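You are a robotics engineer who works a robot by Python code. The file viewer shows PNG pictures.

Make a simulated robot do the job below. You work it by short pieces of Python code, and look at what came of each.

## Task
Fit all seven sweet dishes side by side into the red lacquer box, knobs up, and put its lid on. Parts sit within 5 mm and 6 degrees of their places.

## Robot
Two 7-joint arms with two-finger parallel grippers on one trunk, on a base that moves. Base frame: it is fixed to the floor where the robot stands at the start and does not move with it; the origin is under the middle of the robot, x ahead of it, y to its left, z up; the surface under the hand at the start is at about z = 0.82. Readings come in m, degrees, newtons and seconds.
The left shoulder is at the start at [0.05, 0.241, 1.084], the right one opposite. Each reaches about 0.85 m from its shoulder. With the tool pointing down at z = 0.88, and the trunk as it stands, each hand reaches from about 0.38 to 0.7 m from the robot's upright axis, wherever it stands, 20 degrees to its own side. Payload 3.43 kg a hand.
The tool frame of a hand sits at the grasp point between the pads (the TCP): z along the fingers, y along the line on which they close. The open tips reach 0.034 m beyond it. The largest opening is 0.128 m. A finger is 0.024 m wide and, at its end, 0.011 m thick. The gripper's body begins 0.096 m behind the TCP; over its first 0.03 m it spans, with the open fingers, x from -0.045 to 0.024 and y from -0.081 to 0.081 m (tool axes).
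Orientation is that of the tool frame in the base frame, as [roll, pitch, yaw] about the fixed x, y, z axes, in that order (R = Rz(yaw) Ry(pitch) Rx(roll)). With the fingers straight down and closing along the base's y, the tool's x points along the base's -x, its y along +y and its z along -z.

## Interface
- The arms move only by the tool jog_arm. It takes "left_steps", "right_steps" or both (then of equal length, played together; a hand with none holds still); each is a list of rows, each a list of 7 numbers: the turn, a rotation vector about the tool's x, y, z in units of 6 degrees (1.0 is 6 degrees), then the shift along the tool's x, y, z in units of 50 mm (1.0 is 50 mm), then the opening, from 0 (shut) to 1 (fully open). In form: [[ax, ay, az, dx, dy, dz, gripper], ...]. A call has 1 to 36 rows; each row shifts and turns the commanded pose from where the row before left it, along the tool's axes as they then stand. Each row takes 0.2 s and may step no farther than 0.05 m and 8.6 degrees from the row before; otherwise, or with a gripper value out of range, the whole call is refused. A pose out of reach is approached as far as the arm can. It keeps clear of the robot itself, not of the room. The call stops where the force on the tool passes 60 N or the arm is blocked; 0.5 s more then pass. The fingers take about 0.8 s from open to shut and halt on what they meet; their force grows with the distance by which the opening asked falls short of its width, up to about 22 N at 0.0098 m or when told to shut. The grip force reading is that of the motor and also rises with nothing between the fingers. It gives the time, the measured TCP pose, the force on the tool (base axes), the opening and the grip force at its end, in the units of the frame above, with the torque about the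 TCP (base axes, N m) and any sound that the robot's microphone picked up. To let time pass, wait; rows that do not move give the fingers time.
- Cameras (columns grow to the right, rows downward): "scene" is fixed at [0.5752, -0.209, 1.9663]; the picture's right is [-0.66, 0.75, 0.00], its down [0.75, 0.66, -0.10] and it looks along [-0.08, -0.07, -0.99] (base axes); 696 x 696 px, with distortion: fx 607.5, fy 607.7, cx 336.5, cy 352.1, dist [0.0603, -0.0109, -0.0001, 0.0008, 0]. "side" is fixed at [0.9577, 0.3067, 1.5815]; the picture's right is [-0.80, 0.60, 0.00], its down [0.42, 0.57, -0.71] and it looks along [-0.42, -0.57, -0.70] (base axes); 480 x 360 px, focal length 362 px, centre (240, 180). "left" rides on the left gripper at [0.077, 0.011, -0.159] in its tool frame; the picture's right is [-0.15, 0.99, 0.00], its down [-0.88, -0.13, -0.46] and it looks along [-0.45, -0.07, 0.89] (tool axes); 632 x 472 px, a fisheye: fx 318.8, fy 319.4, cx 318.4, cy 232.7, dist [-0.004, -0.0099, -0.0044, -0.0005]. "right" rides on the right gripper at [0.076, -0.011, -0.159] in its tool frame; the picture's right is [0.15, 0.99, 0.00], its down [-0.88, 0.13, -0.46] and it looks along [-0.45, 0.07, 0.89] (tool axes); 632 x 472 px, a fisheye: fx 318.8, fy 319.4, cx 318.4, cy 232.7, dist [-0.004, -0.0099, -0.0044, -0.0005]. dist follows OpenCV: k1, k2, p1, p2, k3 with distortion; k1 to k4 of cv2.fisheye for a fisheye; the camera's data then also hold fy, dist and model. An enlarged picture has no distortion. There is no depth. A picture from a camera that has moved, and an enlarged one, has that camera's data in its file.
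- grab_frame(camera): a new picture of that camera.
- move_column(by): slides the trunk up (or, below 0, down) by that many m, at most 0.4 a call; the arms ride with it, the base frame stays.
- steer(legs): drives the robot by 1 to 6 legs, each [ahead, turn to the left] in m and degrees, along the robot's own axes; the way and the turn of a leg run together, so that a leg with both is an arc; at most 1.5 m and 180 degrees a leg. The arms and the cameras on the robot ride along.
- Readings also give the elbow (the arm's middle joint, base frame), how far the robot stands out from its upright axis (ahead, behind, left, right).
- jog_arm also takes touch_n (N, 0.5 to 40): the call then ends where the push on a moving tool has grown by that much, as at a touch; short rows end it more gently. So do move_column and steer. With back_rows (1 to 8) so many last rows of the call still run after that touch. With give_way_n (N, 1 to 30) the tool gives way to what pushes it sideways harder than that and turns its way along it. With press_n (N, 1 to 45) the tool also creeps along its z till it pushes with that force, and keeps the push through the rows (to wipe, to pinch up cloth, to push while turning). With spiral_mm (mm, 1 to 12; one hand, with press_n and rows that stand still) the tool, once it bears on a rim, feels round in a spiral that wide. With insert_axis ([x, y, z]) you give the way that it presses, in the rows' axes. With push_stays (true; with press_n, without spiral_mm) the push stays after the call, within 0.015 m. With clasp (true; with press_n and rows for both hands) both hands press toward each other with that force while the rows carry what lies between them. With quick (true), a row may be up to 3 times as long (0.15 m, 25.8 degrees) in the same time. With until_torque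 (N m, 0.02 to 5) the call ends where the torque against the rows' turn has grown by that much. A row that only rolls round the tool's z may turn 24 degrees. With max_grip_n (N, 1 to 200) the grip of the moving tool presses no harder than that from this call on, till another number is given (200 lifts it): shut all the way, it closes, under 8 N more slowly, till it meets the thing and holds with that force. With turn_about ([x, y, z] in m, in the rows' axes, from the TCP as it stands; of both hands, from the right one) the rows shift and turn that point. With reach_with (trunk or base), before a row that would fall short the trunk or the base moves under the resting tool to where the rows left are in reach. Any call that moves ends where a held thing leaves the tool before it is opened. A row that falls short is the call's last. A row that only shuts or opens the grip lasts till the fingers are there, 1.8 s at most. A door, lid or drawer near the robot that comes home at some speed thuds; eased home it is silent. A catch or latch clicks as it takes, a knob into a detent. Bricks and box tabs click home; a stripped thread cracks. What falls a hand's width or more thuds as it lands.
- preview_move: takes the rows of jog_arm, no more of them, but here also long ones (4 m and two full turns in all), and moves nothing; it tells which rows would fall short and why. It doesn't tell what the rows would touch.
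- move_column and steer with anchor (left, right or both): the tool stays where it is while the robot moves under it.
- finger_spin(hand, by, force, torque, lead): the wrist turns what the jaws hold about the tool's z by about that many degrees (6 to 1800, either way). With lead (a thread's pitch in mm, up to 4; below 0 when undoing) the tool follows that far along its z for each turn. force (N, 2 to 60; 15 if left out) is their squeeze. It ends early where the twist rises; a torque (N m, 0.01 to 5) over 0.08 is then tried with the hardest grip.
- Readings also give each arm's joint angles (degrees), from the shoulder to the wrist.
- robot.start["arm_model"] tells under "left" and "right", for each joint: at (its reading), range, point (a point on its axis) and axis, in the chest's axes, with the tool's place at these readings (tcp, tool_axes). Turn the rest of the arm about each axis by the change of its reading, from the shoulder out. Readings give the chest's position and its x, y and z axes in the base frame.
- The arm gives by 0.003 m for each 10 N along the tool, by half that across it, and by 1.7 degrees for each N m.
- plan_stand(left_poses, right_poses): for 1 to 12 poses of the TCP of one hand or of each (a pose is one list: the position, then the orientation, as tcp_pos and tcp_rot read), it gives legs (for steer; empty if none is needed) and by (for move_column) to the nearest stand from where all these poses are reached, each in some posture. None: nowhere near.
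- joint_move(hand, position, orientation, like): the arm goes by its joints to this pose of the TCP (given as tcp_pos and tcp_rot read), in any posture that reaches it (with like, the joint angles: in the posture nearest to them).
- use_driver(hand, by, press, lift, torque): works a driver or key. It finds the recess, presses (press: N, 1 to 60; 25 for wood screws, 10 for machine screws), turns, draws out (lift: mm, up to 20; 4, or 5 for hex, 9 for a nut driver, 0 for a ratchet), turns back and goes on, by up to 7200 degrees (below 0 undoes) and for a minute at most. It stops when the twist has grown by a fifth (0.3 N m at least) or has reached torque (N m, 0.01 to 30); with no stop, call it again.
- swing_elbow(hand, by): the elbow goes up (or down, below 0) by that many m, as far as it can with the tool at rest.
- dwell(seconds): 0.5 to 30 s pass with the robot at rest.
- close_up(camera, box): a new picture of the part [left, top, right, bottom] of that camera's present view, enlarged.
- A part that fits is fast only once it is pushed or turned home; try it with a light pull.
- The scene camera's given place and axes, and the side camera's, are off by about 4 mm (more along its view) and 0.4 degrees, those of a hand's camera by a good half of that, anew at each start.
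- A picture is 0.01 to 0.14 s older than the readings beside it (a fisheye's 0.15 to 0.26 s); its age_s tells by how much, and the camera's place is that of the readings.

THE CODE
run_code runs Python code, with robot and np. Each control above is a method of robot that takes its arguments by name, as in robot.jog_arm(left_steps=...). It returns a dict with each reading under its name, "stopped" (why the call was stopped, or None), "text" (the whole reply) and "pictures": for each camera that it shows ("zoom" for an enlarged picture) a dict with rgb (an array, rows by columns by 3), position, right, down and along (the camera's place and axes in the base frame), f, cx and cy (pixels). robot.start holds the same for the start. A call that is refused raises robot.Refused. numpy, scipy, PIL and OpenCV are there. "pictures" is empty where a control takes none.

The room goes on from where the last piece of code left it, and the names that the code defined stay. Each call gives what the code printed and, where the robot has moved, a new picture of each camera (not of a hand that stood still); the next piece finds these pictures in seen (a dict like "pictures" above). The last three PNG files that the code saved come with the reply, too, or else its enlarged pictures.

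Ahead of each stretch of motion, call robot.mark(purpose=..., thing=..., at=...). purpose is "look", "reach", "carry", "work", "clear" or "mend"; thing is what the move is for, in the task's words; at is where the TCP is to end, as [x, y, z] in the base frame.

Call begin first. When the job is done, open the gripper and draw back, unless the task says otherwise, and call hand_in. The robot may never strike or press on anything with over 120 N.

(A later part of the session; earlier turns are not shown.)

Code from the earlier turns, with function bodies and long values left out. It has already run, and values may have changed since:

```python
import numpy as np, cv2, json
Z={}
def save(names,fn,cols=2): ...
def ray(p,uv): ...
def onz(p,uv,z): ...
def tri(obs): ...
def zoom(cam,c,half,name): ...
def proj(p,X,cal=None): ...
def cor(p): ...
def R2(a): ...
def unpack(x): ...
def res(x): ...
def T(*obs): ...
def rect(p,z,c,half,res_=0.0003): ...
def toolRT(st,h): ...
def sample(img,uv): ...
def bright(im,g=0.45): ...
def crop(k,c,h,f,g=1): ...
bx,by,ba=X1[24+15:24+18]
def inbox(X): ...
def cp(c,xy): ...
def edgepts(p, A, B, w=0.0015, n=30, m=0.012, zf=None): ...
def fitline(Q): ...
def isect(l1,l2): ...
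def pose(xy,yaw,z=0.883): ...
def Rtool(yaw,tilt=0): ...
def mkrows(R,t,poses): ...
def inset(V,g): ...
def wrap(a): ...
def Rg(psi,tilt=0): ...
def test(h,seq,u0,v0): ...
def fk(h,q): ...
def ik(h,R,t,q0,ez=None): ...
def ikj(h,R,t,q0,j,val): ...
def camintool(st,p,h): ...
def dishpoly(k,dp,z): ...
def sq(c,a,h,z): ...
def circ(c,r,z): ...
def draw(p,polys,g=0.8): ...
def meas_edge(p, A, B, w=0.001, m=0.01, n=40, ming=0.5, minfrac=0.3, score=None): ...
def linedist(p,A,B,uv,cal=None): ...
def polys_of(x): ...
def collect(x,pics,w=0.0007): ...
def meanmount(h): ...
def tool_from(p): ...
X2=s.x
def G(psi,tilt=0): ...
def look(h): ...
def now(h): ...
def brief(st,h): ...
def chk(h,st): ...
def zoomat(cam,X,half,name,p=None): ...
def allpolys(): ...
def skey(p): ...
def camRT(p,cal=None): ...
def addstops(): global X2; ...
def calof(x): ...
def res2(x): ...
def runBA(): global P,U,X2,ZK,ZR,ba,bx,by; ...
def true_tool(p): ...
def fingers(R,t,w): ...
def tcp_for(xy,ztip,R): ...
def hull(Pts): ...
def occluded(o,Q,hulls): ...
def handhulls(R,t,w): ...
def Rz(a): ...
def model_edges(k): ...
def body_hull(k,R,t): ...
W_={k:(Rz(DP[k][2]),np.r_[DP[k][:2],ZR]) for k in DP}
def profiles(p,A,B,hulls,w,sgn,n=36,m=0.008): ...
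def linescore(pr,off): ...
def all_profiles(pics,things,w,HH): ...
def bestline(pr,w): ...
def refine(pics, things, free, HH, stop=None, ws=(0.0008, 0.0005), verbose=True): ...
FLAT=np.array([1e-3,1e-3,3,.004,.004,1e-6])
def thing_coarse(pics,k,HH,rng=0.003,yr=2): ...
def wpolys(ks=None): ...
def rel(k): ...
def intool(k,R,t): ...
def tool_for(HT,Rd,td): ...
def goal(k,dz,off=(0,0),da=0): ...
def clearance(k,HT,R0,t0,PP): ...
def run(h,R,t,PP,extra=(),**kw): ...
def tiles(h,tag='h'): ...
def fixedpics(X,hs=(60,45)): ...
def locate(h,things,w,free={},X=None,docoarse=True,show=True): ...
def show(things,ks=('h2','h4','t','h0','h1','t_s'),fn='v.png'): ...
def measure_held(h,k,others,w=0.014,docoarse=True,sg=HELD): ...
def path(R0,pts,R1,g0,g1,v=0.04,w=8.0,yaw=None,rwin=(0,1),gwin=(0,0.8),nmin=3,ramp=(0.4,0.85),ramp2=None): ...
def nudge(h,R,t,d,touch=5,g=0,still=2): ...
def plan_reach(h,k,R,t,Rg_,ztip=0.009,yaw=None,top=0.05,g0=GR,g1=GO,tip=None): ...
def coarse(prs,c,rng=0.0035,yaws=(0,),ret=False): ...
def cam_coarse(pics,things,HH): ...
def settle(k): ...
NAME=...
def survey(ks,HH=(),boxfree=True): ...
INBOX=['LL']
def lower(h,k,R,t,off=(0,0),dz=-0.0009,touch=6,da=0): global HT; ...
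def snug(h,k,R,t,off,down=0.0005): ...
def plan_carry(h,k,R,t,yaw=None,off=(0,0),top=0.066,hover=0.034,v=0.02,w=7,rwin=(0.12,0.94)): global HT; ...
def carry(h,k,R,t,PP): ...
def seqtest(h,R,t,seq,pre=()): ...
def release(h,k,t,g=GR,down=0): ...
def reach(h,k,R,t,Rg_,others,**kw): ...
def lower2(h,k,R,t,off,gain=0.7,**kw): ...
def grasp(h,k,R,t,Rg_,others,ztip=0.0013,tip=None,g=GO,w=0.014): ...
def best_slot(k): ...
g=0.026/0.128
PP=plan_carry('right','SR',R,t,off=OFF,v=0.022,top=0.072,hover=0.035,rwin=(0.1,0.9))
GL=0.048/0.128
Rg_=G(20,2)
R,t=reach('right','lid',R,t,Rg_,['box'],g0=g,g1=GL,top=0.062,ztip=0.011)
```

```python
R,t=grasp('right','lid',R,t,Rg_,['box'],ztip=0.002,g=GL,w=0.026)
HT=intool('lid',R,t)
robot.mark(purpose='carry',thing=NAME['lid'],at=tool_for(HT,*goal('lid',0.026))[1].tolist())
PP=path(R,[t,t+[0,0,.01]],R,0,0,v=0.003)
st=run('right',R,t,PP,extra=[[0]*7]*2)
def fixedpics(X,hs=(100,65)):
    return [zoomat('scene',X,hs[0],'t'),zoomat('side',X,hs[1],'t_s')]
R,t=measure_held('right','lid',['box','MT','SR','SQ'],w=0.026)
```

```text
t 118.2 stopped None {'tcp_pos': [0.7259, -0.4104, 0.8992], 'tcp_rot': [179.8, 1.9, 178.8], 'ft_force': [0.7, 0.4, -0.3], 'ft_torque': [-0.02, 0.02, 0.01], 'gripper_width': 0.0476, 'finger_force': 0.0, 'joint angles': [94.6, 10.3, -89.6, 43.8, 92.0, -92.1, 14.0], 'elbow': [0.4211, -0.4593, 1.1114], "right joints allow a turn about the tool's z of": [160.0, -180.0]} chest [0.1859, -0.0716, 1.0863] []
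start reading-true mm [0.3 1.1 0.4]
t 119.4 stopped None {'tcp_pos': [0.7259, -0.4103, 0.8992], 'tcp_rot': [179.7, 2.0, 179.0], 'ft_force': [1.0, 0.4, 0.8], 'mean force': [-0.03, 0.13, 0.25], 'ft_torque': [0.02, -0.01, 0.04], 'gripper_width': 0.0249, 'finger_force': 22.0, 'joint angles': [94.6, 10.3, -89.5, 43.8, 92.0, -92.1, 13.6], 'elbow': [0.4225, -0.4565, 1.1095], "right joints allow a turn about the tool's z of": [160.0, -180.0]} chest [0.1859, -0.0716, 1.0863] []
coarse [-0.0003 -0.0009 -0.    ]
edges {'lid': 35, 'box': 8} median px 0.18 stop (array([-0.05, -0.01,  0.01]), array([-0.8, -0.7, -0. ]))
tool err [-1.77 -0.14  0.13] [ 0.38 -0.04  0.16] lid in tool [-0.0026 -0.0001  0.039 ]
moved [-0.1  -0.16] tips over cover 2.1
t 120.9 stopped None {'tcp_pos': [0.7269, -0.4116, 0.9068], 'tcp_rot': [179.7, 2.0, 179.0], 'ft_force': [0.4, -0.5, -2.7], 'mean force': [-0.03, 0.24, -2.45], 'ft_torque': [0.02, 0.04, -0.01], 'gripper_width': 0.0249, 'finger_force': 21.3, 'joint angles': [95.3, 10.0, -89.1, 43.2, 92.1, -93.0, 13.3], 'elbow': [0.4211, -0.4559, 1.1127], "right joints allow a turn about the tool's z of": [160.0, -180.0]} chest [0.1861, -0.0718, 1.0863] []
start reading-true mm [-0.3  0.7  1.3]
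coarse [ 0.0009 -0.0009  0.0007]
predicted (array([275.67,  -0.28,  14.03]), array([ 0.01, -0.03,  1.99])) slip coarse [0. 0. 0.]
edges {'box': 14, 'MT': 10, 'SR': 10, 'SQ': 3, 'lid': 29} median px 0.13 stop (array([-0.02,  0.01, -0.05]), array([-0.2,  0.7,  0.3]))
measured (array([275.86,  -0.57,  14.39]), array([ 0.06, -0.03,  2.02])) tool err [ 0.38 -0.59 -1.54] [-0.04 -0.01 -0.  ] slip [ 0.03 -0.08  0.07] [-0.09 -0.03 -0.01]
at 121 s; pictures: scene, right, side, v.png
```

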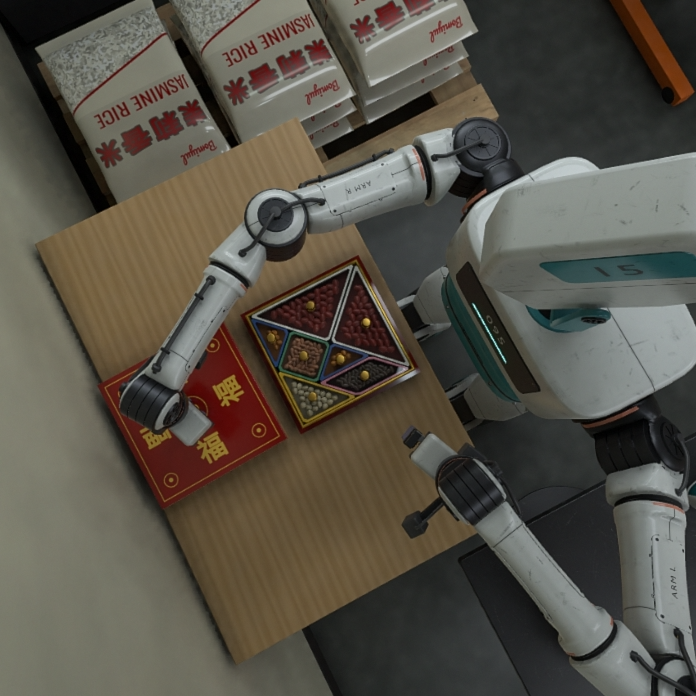

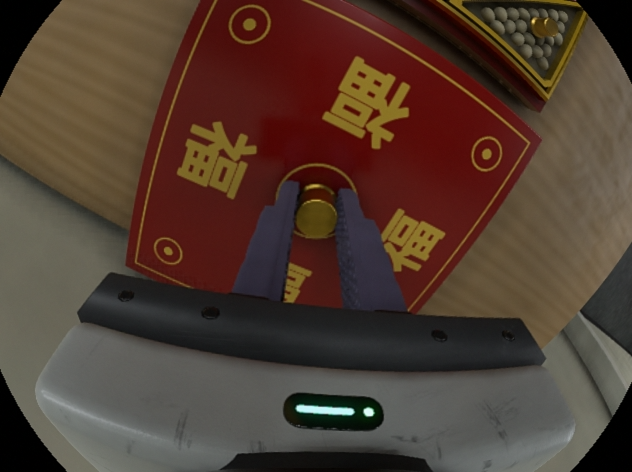

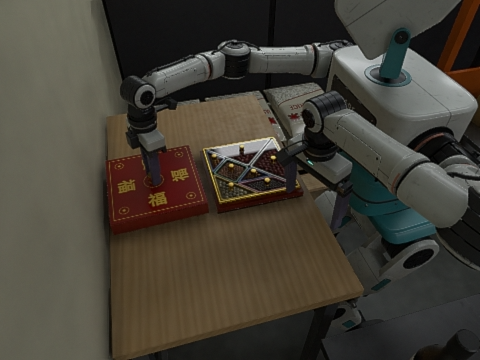

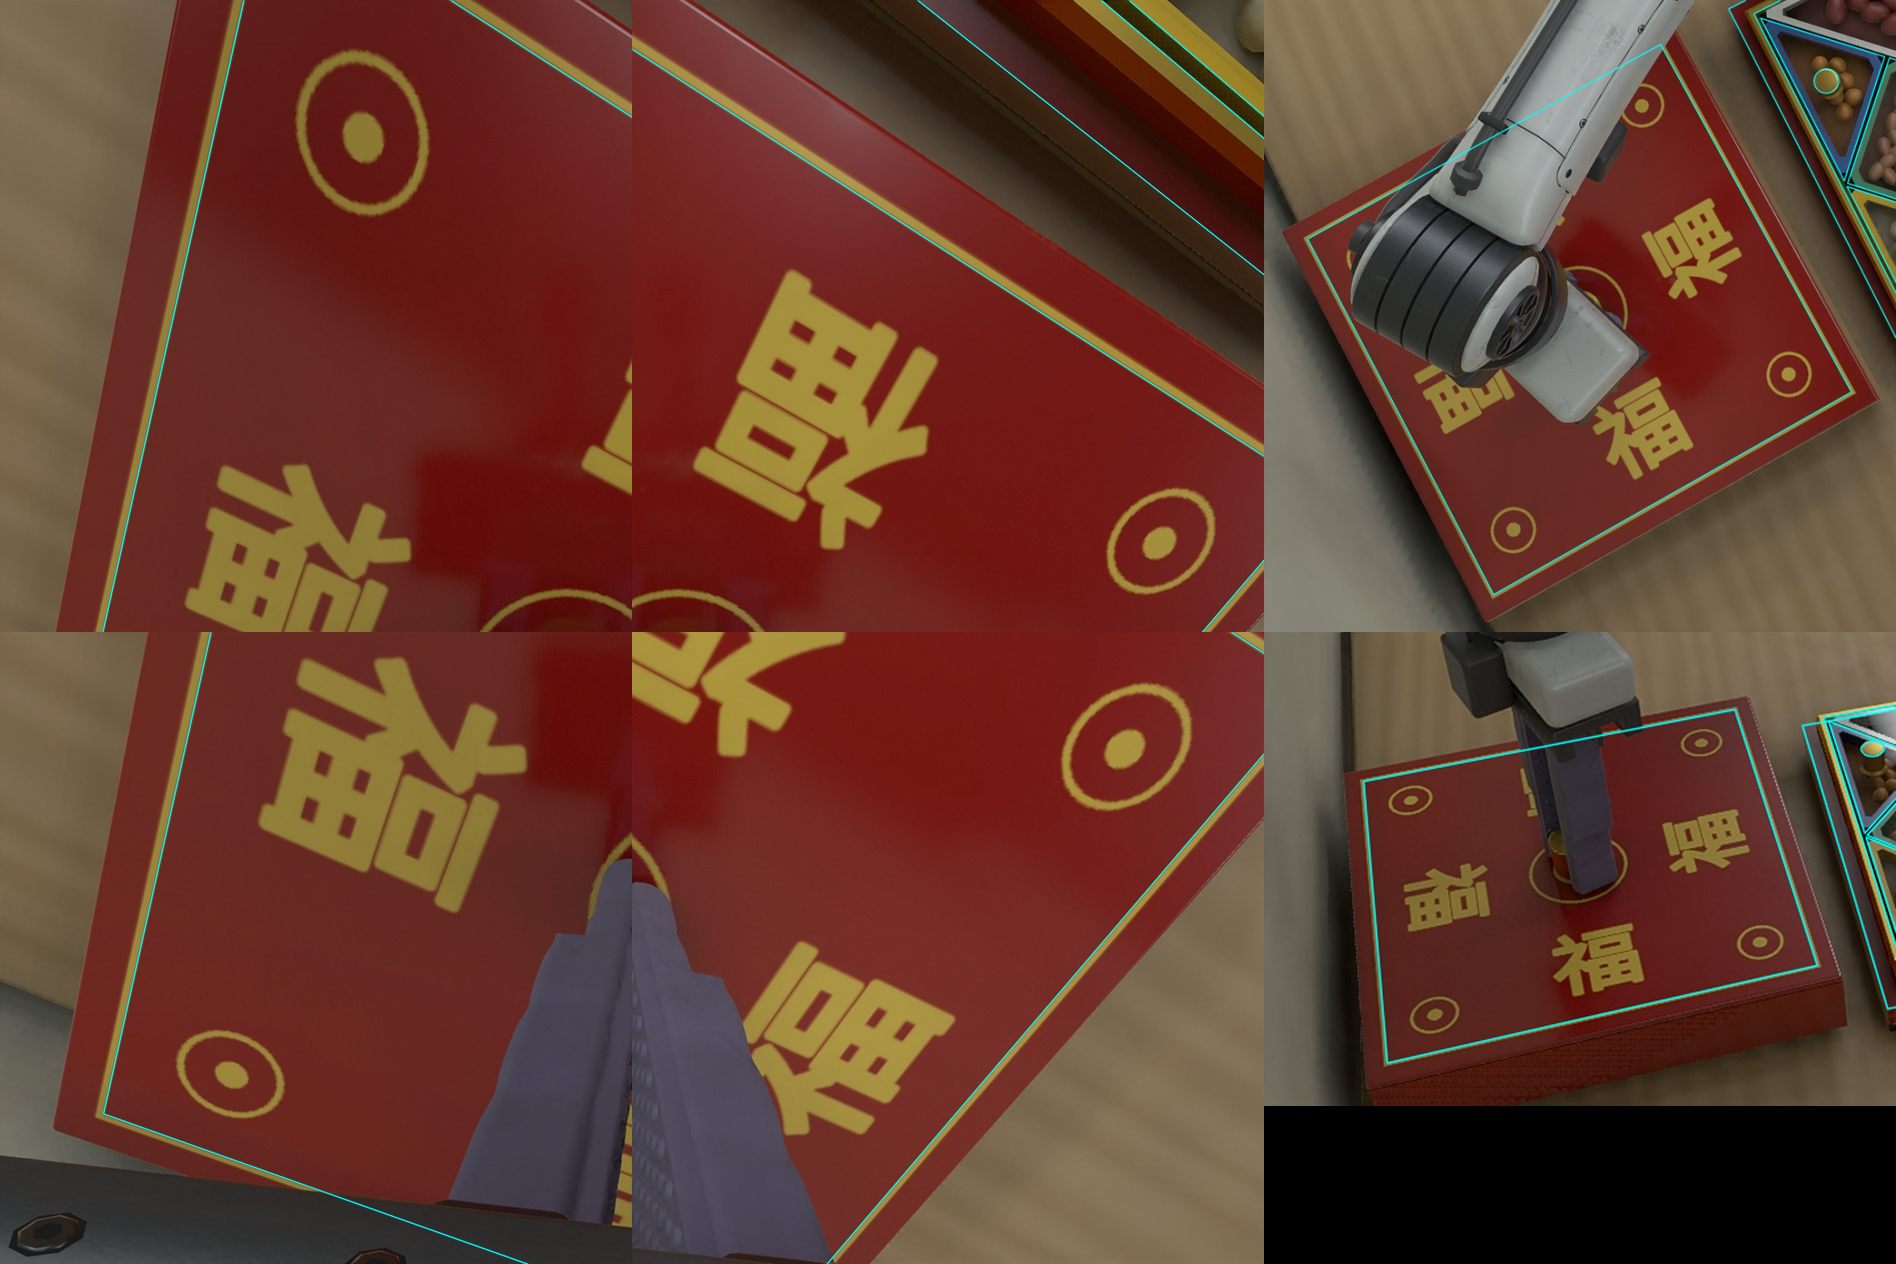

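```python
def clearance(k,HT,R0,t0,PP):
    V=sq((0,0),0,.125,0)[:,:2]
    pts=np.array([np.r_[(V[i]+(V[(i+1)%4]-V[i])*a)*b,-.04] for i in range(4) for a in np.linspace(0,1,50) for b in (0.94,1)])
    hs=[E for j in W_ if j!=k for E in body_hull(j,*W_[j])]; out=[]; prev=(pts@HT[0].T+HT[1])@R0.T+t0
    for R,t,_ in PP:
        Q=(pts@HT[0].T+HT[1])@R.T+t; QQ=np.r_[Q,(Q+prev)/2]; prev=Q
        out.append(round(1000*min((QQ@E[:,:3].T+E[:,3]).max(1).min() for E in hs)))
    return out
HT=intool('lid',R,t); R1,t1=tool_for(HT,*goal('lid',0.047)); zt=t1[2]+0.042
PP=path(R,[t,t+[0,0,0.045],np.r_[t[:2],zt],np.r_[t1[:2],zt],t1+[0,0,0.012],t1],R1,0,0,v=0.02,yaw=-rel('lid')[1][2],rwin=(0.1,0.9),ramp=(0.12,0.3,0.5,0.7,0.85),ramp2=(0.12,0.3,0.55,0.8))
cl=clearance('lid',HT,R,t,PP); pv=robot.preview_move(right_steps=mkrows(R,t,PP))['text']; print(len(PP),cl,pv)
def measure_lid(pred):
    W_['lid']=pred; c=pred[1]; Rb=W_['box'][0]
    pics=[zoomat('scene',c+Rb@[a,b,0],58,'b%d'%i) for i,(a,b) in enumerate([(-.06,-.06),(-.06,.06),(.06,.06),(.06,-.06)])]+[zoomat('side',c+Rb@[a,0,-.01],48,'bs%d'%i) for i,a in enumerate((-.05,.05))]
    HH=handhulls(*tool_for(HT,*pred),0.025); best=(-1,)
    for dz in np.arange(-.004,.0041,.001):
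        W_['lid']=(pred[0],c+[0,0,dz]); d,sc=coarse(all_profiles(pics,['lid'],0.007,HH),c,0.004,np.arange(-.6,.61,.2),ret=True)
        if sc>best[0]: best=(sc,d,dz)
    W_['lid']=(Rz(best[1][2])@pred[0],c+np.r_[best[1][:2],best[2]])
    refine(pics,['lid','box'],{'lid':np.array([.5,.5,2,.003,.003,.003]),'box':FLAT*np.array([1,1,.03,.05,.05,1])},HH,ws=(0.001,0.0006,0.0004))
    print('lid',rel('lid'),'box moved',((W_['box'][1][:2]-[bx,by])*1000).round(2))
    show(['lid','box'],('b1','b2','b3','b0','bs0','bs1'))
    return tool_for(HT,*W_['lid'])
if min(cl[:-2])>=12 and pv.startswith('every'):
    st=run('right',R,t,PP,extra=[[0]*7]*2)
    R,t=measure_lid(goal('lid',0.047))
```

```text
24 [22, 21, 20, 19, 18, 31, 29, 27, 29, 30, 30, 31, 31, 31, 31, 30, 29, 28, 26, 22, 17, 16, 10, 7] every row is in reach
t 126.2 stopped None {'tcp_pos': [0.4678, -0.3112, 0.9406], 'tcp_rot': [180.0, 2.1, 176.8], 'ft_force': [-0.3, -0.8, -1.7], 'mean force': [0.33, 0.38, -2.81], 'ft_torque': [0.01, 0.03, 0.0], 'gripper_width': 0.0249, 'finger_force': 21.9, 'joint angles': [102.4, 38.8, -84.9, 123.0, 103.3, -94.6, 67.4], 'elbow': [0.3142, -0.5698, 1.1435], "right joints allow a turn about the tool's z of": [110.0, -240.0]} chest [0.186, -0.0717, 1.0861] []
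start reading-true mm [0.3 0.  0.4]
edges {'lid': 23, 'box': 1} median px 0.14 stop 
lid (array([-0.55,  0.79, 47.92]), array([-0.04, -0.08, -0.02])) box moved [-0.04 -0.1 ]
at 126 s; pictures: scene, right, side, v.png
```

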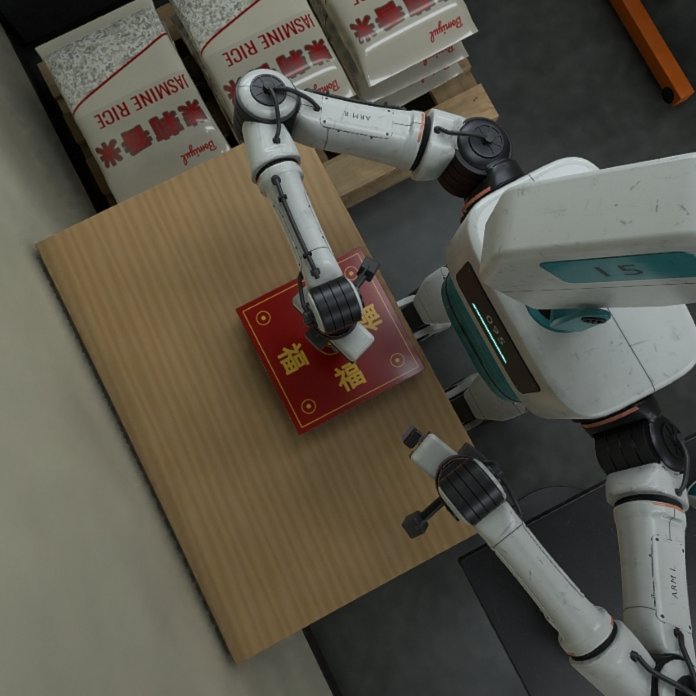

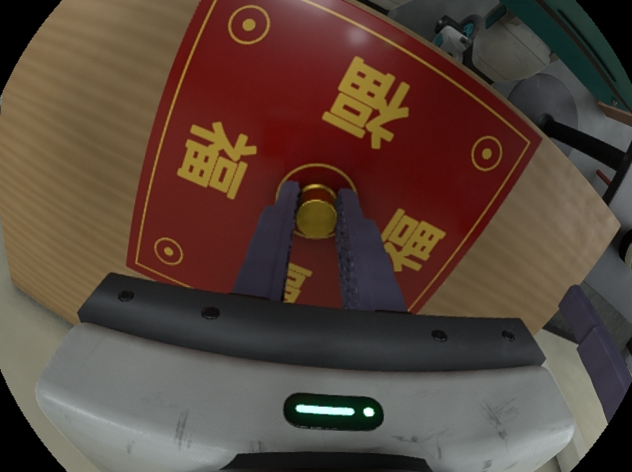

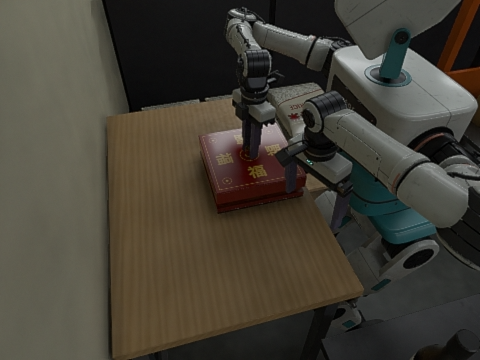

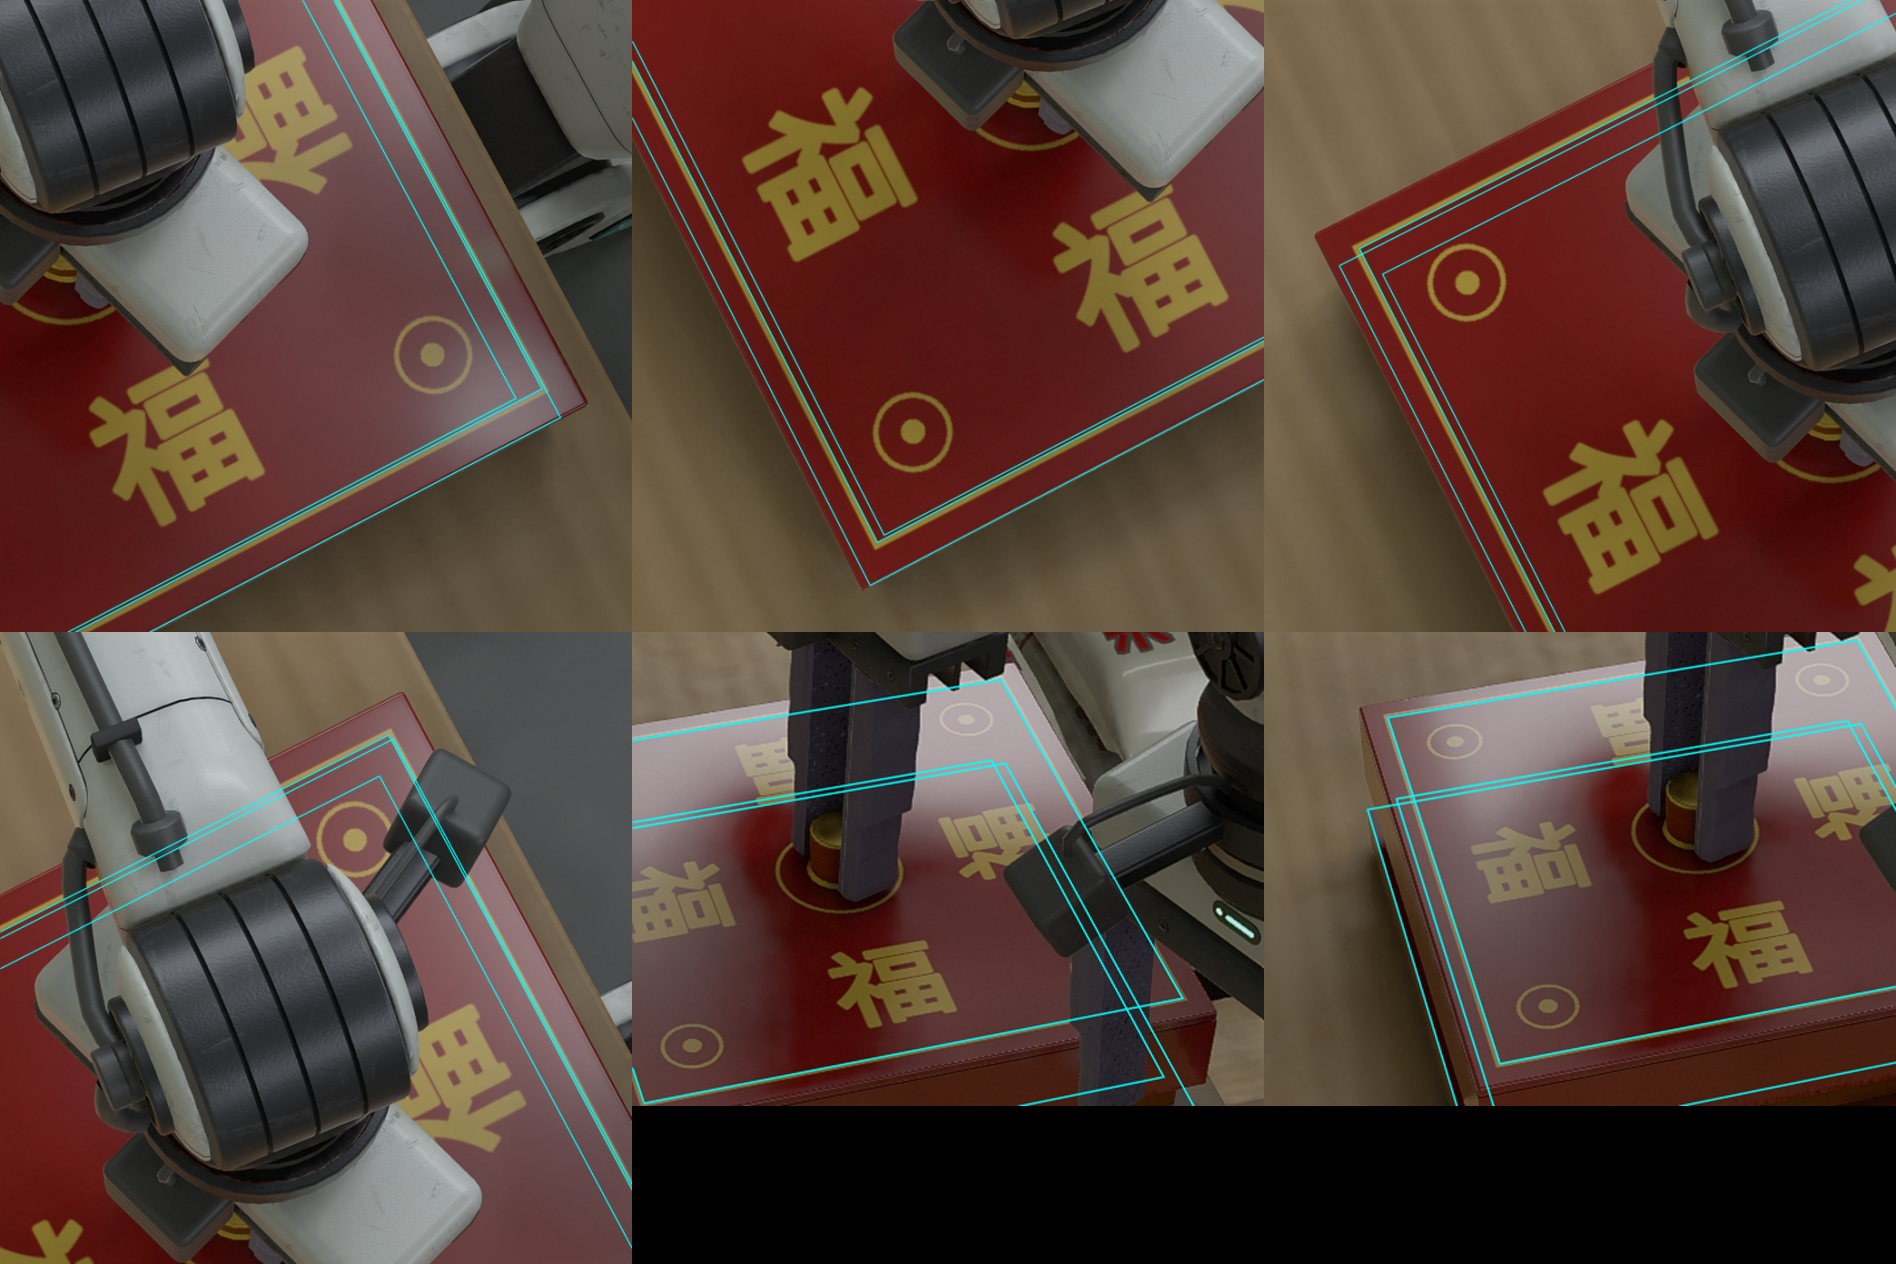

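```python
m=rel('lid'); st=lower('right','lid',R,t,off=m[0][:2]/1000*0.3,dz=0.0248,touch=10)
R,t=measure_lid(goal('lid',0.026))
c=W_['box'][1]; Rb=W_['box'][0]
zoomat('side',c+Rb@[.1,.12,-.005],24,'e1'); pl=look('left'); zoom('left',(500,130),120,'e2')
save([cv2.resize(bright(Z['e1']['rgb'],.6),None,fx=1.7,fy=1.7),bright(Z['e2']['rgb'],.6)],'e.png')
```

```text
t 128.2 stopped None {'tcp_pos': [0.4693, -0.3104, 0.9199], 'tcp_rot': [179.9, 2.1, 176.7], 'ft_force': [-0.5, -0.6, 5.0], 'mean force': [-0.78, -0.07, 4.83], 'ft_torque': [0.06, 0.08, -0.02], 'gripper_width': 0.0249, 'finger_force': 21.9, 'joint angles': [100.1, 39.2, -86.4, 124.0, 100.2, -92.9, 67.6], 'elbow': [0.3149, -0.5718, 1.132], "right joints allow a turn about the tool's z of": [110.0, -240.0]} chest [0.1856, -0.0716, 1.0861] []
start reading-true mm [-1.3 -0.4  0.7]
edges {'lid': 28, 'box': 1} median px 0.23 stop 
lid (array([ 0.12,  0.81, 28.12]), array([ 0.04, -0.03,  0.06])) box moved [-0.3  -0.03]
at 128 s; pictures: scene, right, side, v.png, e.png
```

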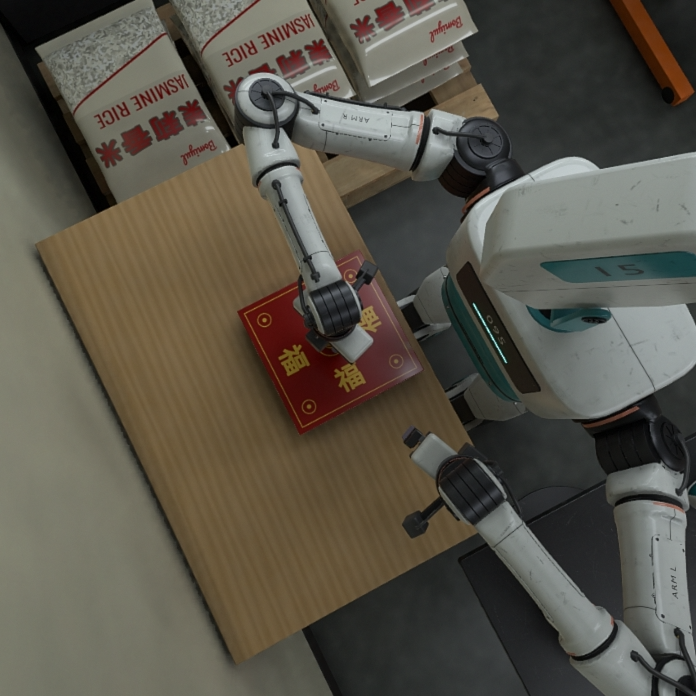

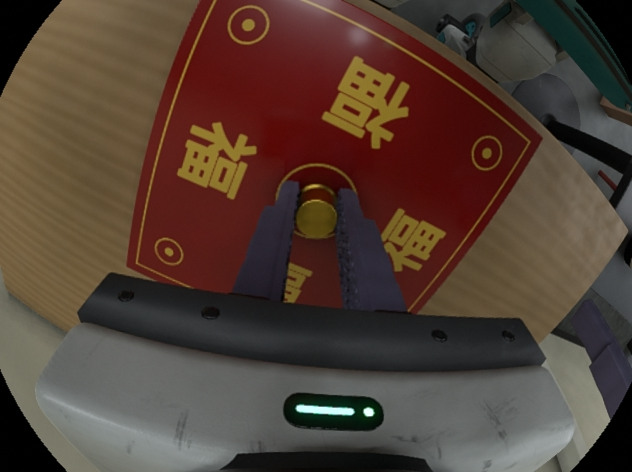

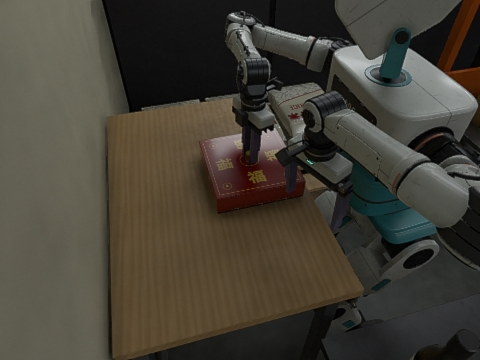

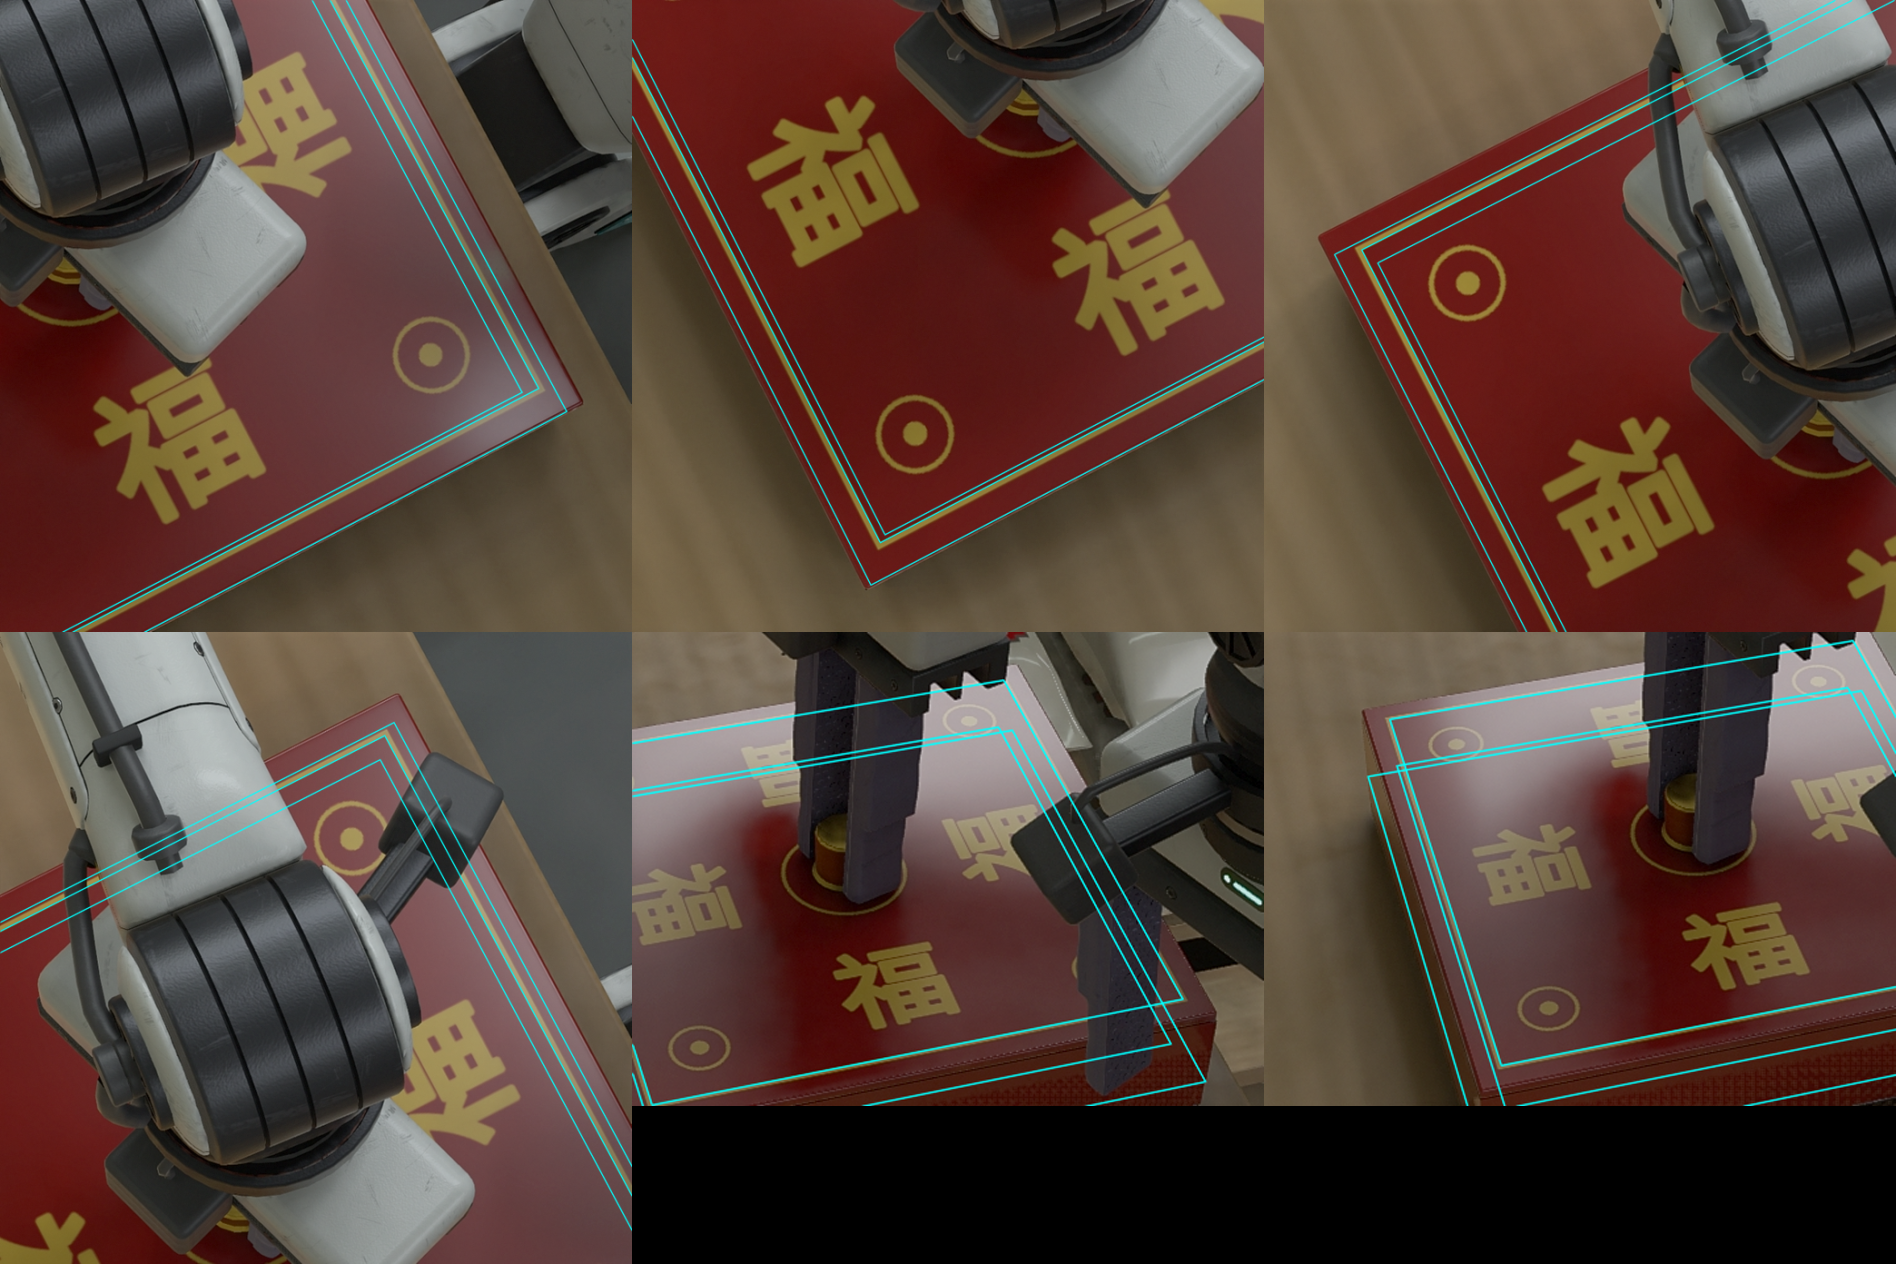

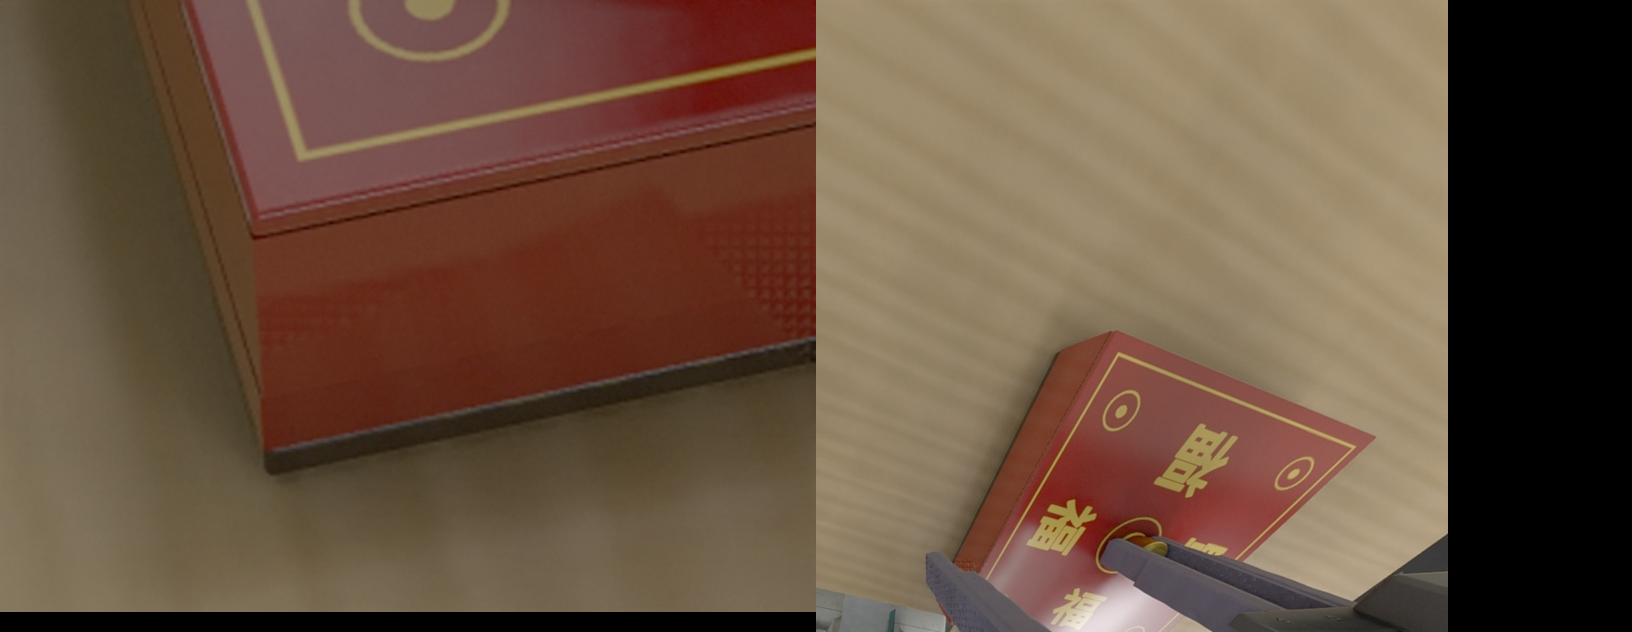

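```python
# lid depth from the start picture (far left corner), and seam height now
Rl0=Rz(X2[24+24]); c0=np.r_[X2[24+22:24+24],0]+Rl0@[.1246,.1246,0]
zs=np.arange(0.81,0.825,0.0001); uv=proj(Z['lidc_s'],np.c_[np.tile(c0[:2],(len(zs),1)),zs])
zb=zs[np.linalg.norm(uv-np.array([(992-720)/1.5,(1028-540)/1.5]),axis=1).argmin()]
print('lid bottom on table',zb,'depth',X2[24+26]-zb,'lid bottom now',W_['lid'][1][2]-(X2[24+26]-zb),'shoulder',X2[24+21])
zoomat('side',c+Rb@[.115,.1246,-.012],10,'e1')
V=sq(c[:2],ba,X2[24+20],X2[24+21])
save([cv2.resize(bright(Z['e1']['rgb'],.6),None,fx=1.7,fy=1.7),cv2.resize(draw(Z['e1'],[V],.6),None,fx=1.7,fy=1.7)],'e.png')
```

```text
lid bottom on table 0.8171999999999993 depth 0.04183087142220843 lid bottom now 0.8393193616956399 shoulder 0.838991156176225
at 128 s; pictures: e.png
```

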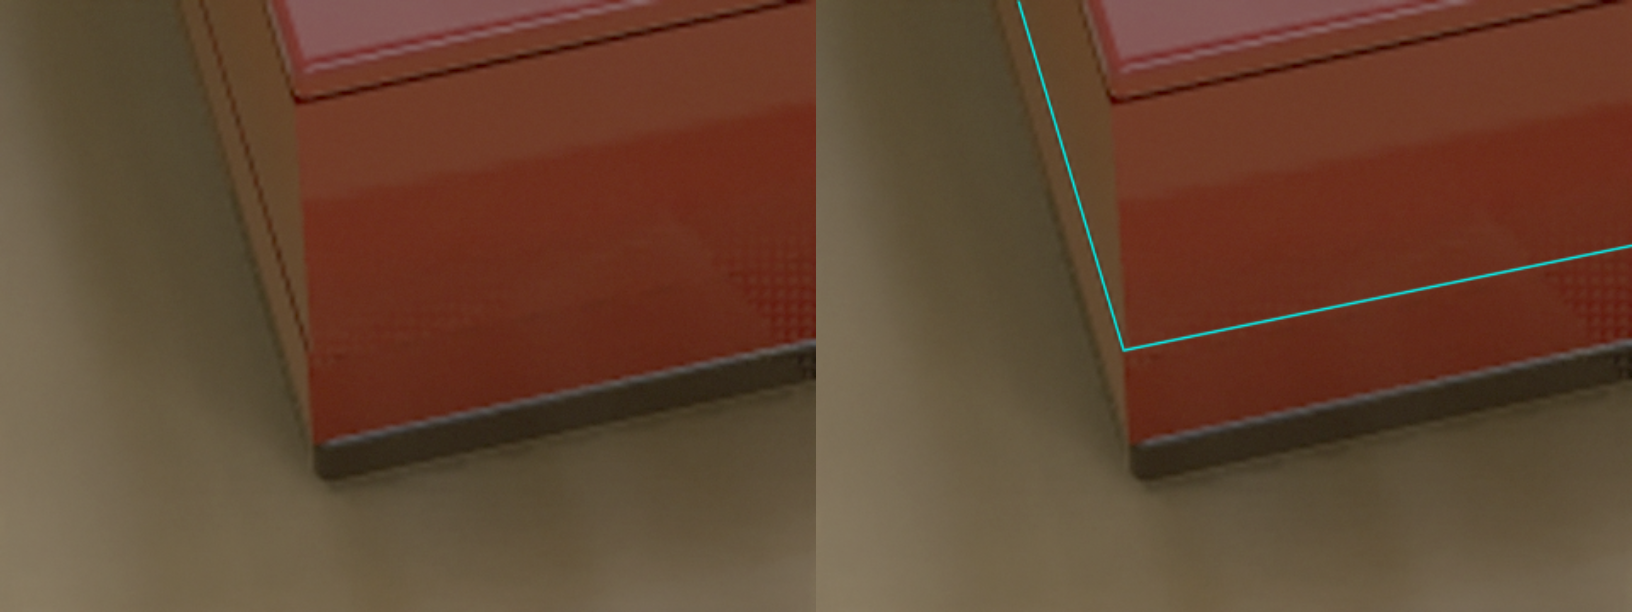

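```python
park=np.r_[R2(-21)@[0.51,-0.39],1.02]
robot.mark(purpose='clear',thing=NAME['lid'],at=park.tolist())
st=robot.jog_arm(right_steps=[[0,0,0,0,0,-0.0012/0.05,GL],[0]*6+[GL],[0]*6+[GL]]); brief(st,'right')
assert st['right_gripper_width']>0.04
PP=path(R,[t,t+[0,0,0.03],np.r_[t[:2],1.0],park],R,GL,1,v=0.04,gwin=(0.1,0.8),ramp=(0.3,0.7),ramp2=(0.3,0.7))
pv=robot.preview_move(right_steps=mkrows(R,t,PP))['text']; print(pv)
st=run('right',R,t,PP)
measure_lid(W_['lid'])
zoomat('scene',c,105,'fin'); zoomat('side',c,70,'fin_s')
save([Z['fin']['rgb'],cv2.resize(bright(Z['fin_s']['rgb'],.8),None,fx=1.9,fy=1.9)],'v.png')
```

```text
t 128.9 stopped None {'tcp_pos': [0.4688, -0.3107, 0.9188], 'tcp_rot': [179.8, 2.0, 176.6], 'ft_force': [0.1, -0.9, 1.9], 'mean force': [-0.7, -0.14, 2.41], 'ft_torque': [-0.02, 0.04, -0.02], 'gripper_width': 0.0478, 'finger_force': 0.2, 'joint angles': [99.9, 39.2, -86.6, 124.1, 100.0, -92.8, 67.7], 'elbow': [0.3153, -0.571, 1.13], "right joints allow a turn about the tool's z of": [110.0, -240.0]} chest [0.1859, -0.0717, 1.086] []
every row is in reach
t 131.6 stopped None {'tcp_pos': [0.3339, -0.5456, 1.0187], 'tcp_rot': [179.8, 1.9, 176.9], 'ft_force': [0.5, 0.7, -0.1], 'ft_torque': [0.03, -0.02, -0.01], 'gripper_width': 0.1258, 'finger_force': 0.0, 'joint angles': [119.6, 85.7, -86.1, 120.6, 109.9, -115.2, 21.8], 'elbow': [0.072, -0.6164, 1.1142], "right joints allow a turn about the tool's z of": [150.0, -190.0]} chest [0.1857, -0.0714, 1.0886] []
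start reading-true mm [-0.2  0.6 -0.2]
edges {'lid': 28, 'box': 1} median px 0.17 stop 
lid (array([ 0.25,  0.82, 28.11]), array([ 0.04, -0.05,  0.07])) box moved [-0.42  0.02]
at 132 s; pictures: scene, right, side, v.png
```

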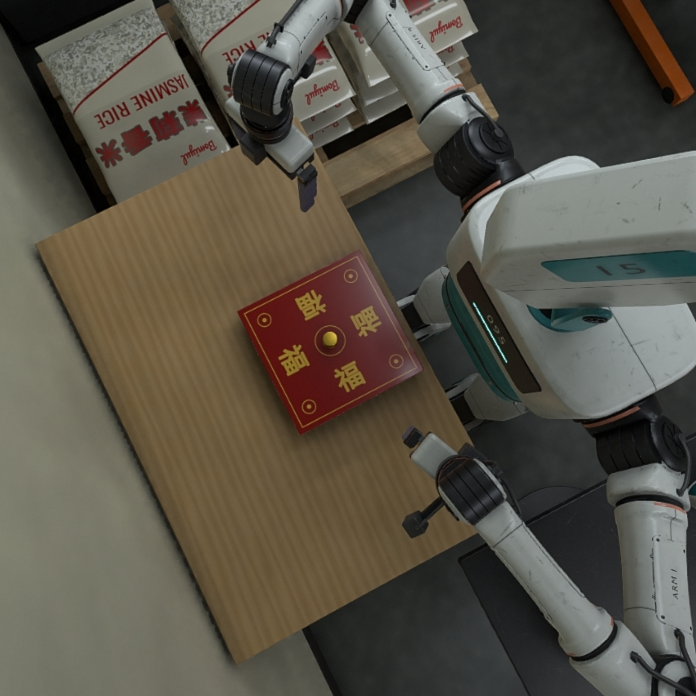

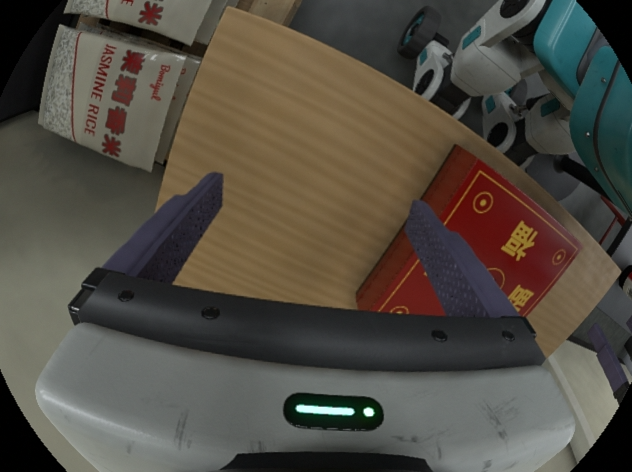

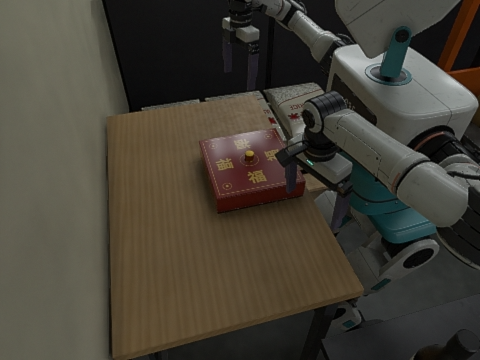

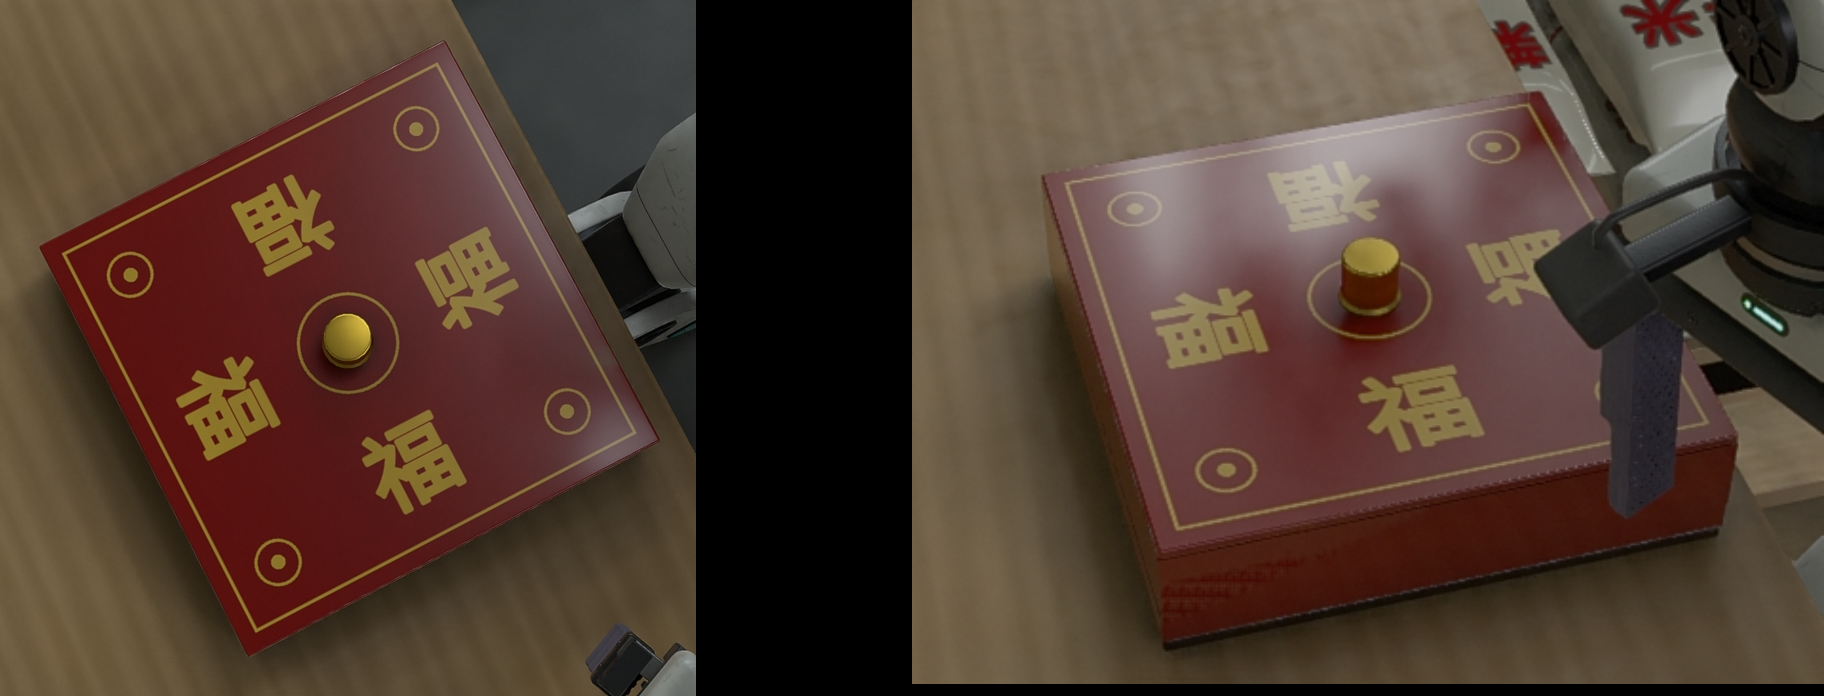

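Request:
hand_in()

```text
Handed in.
```

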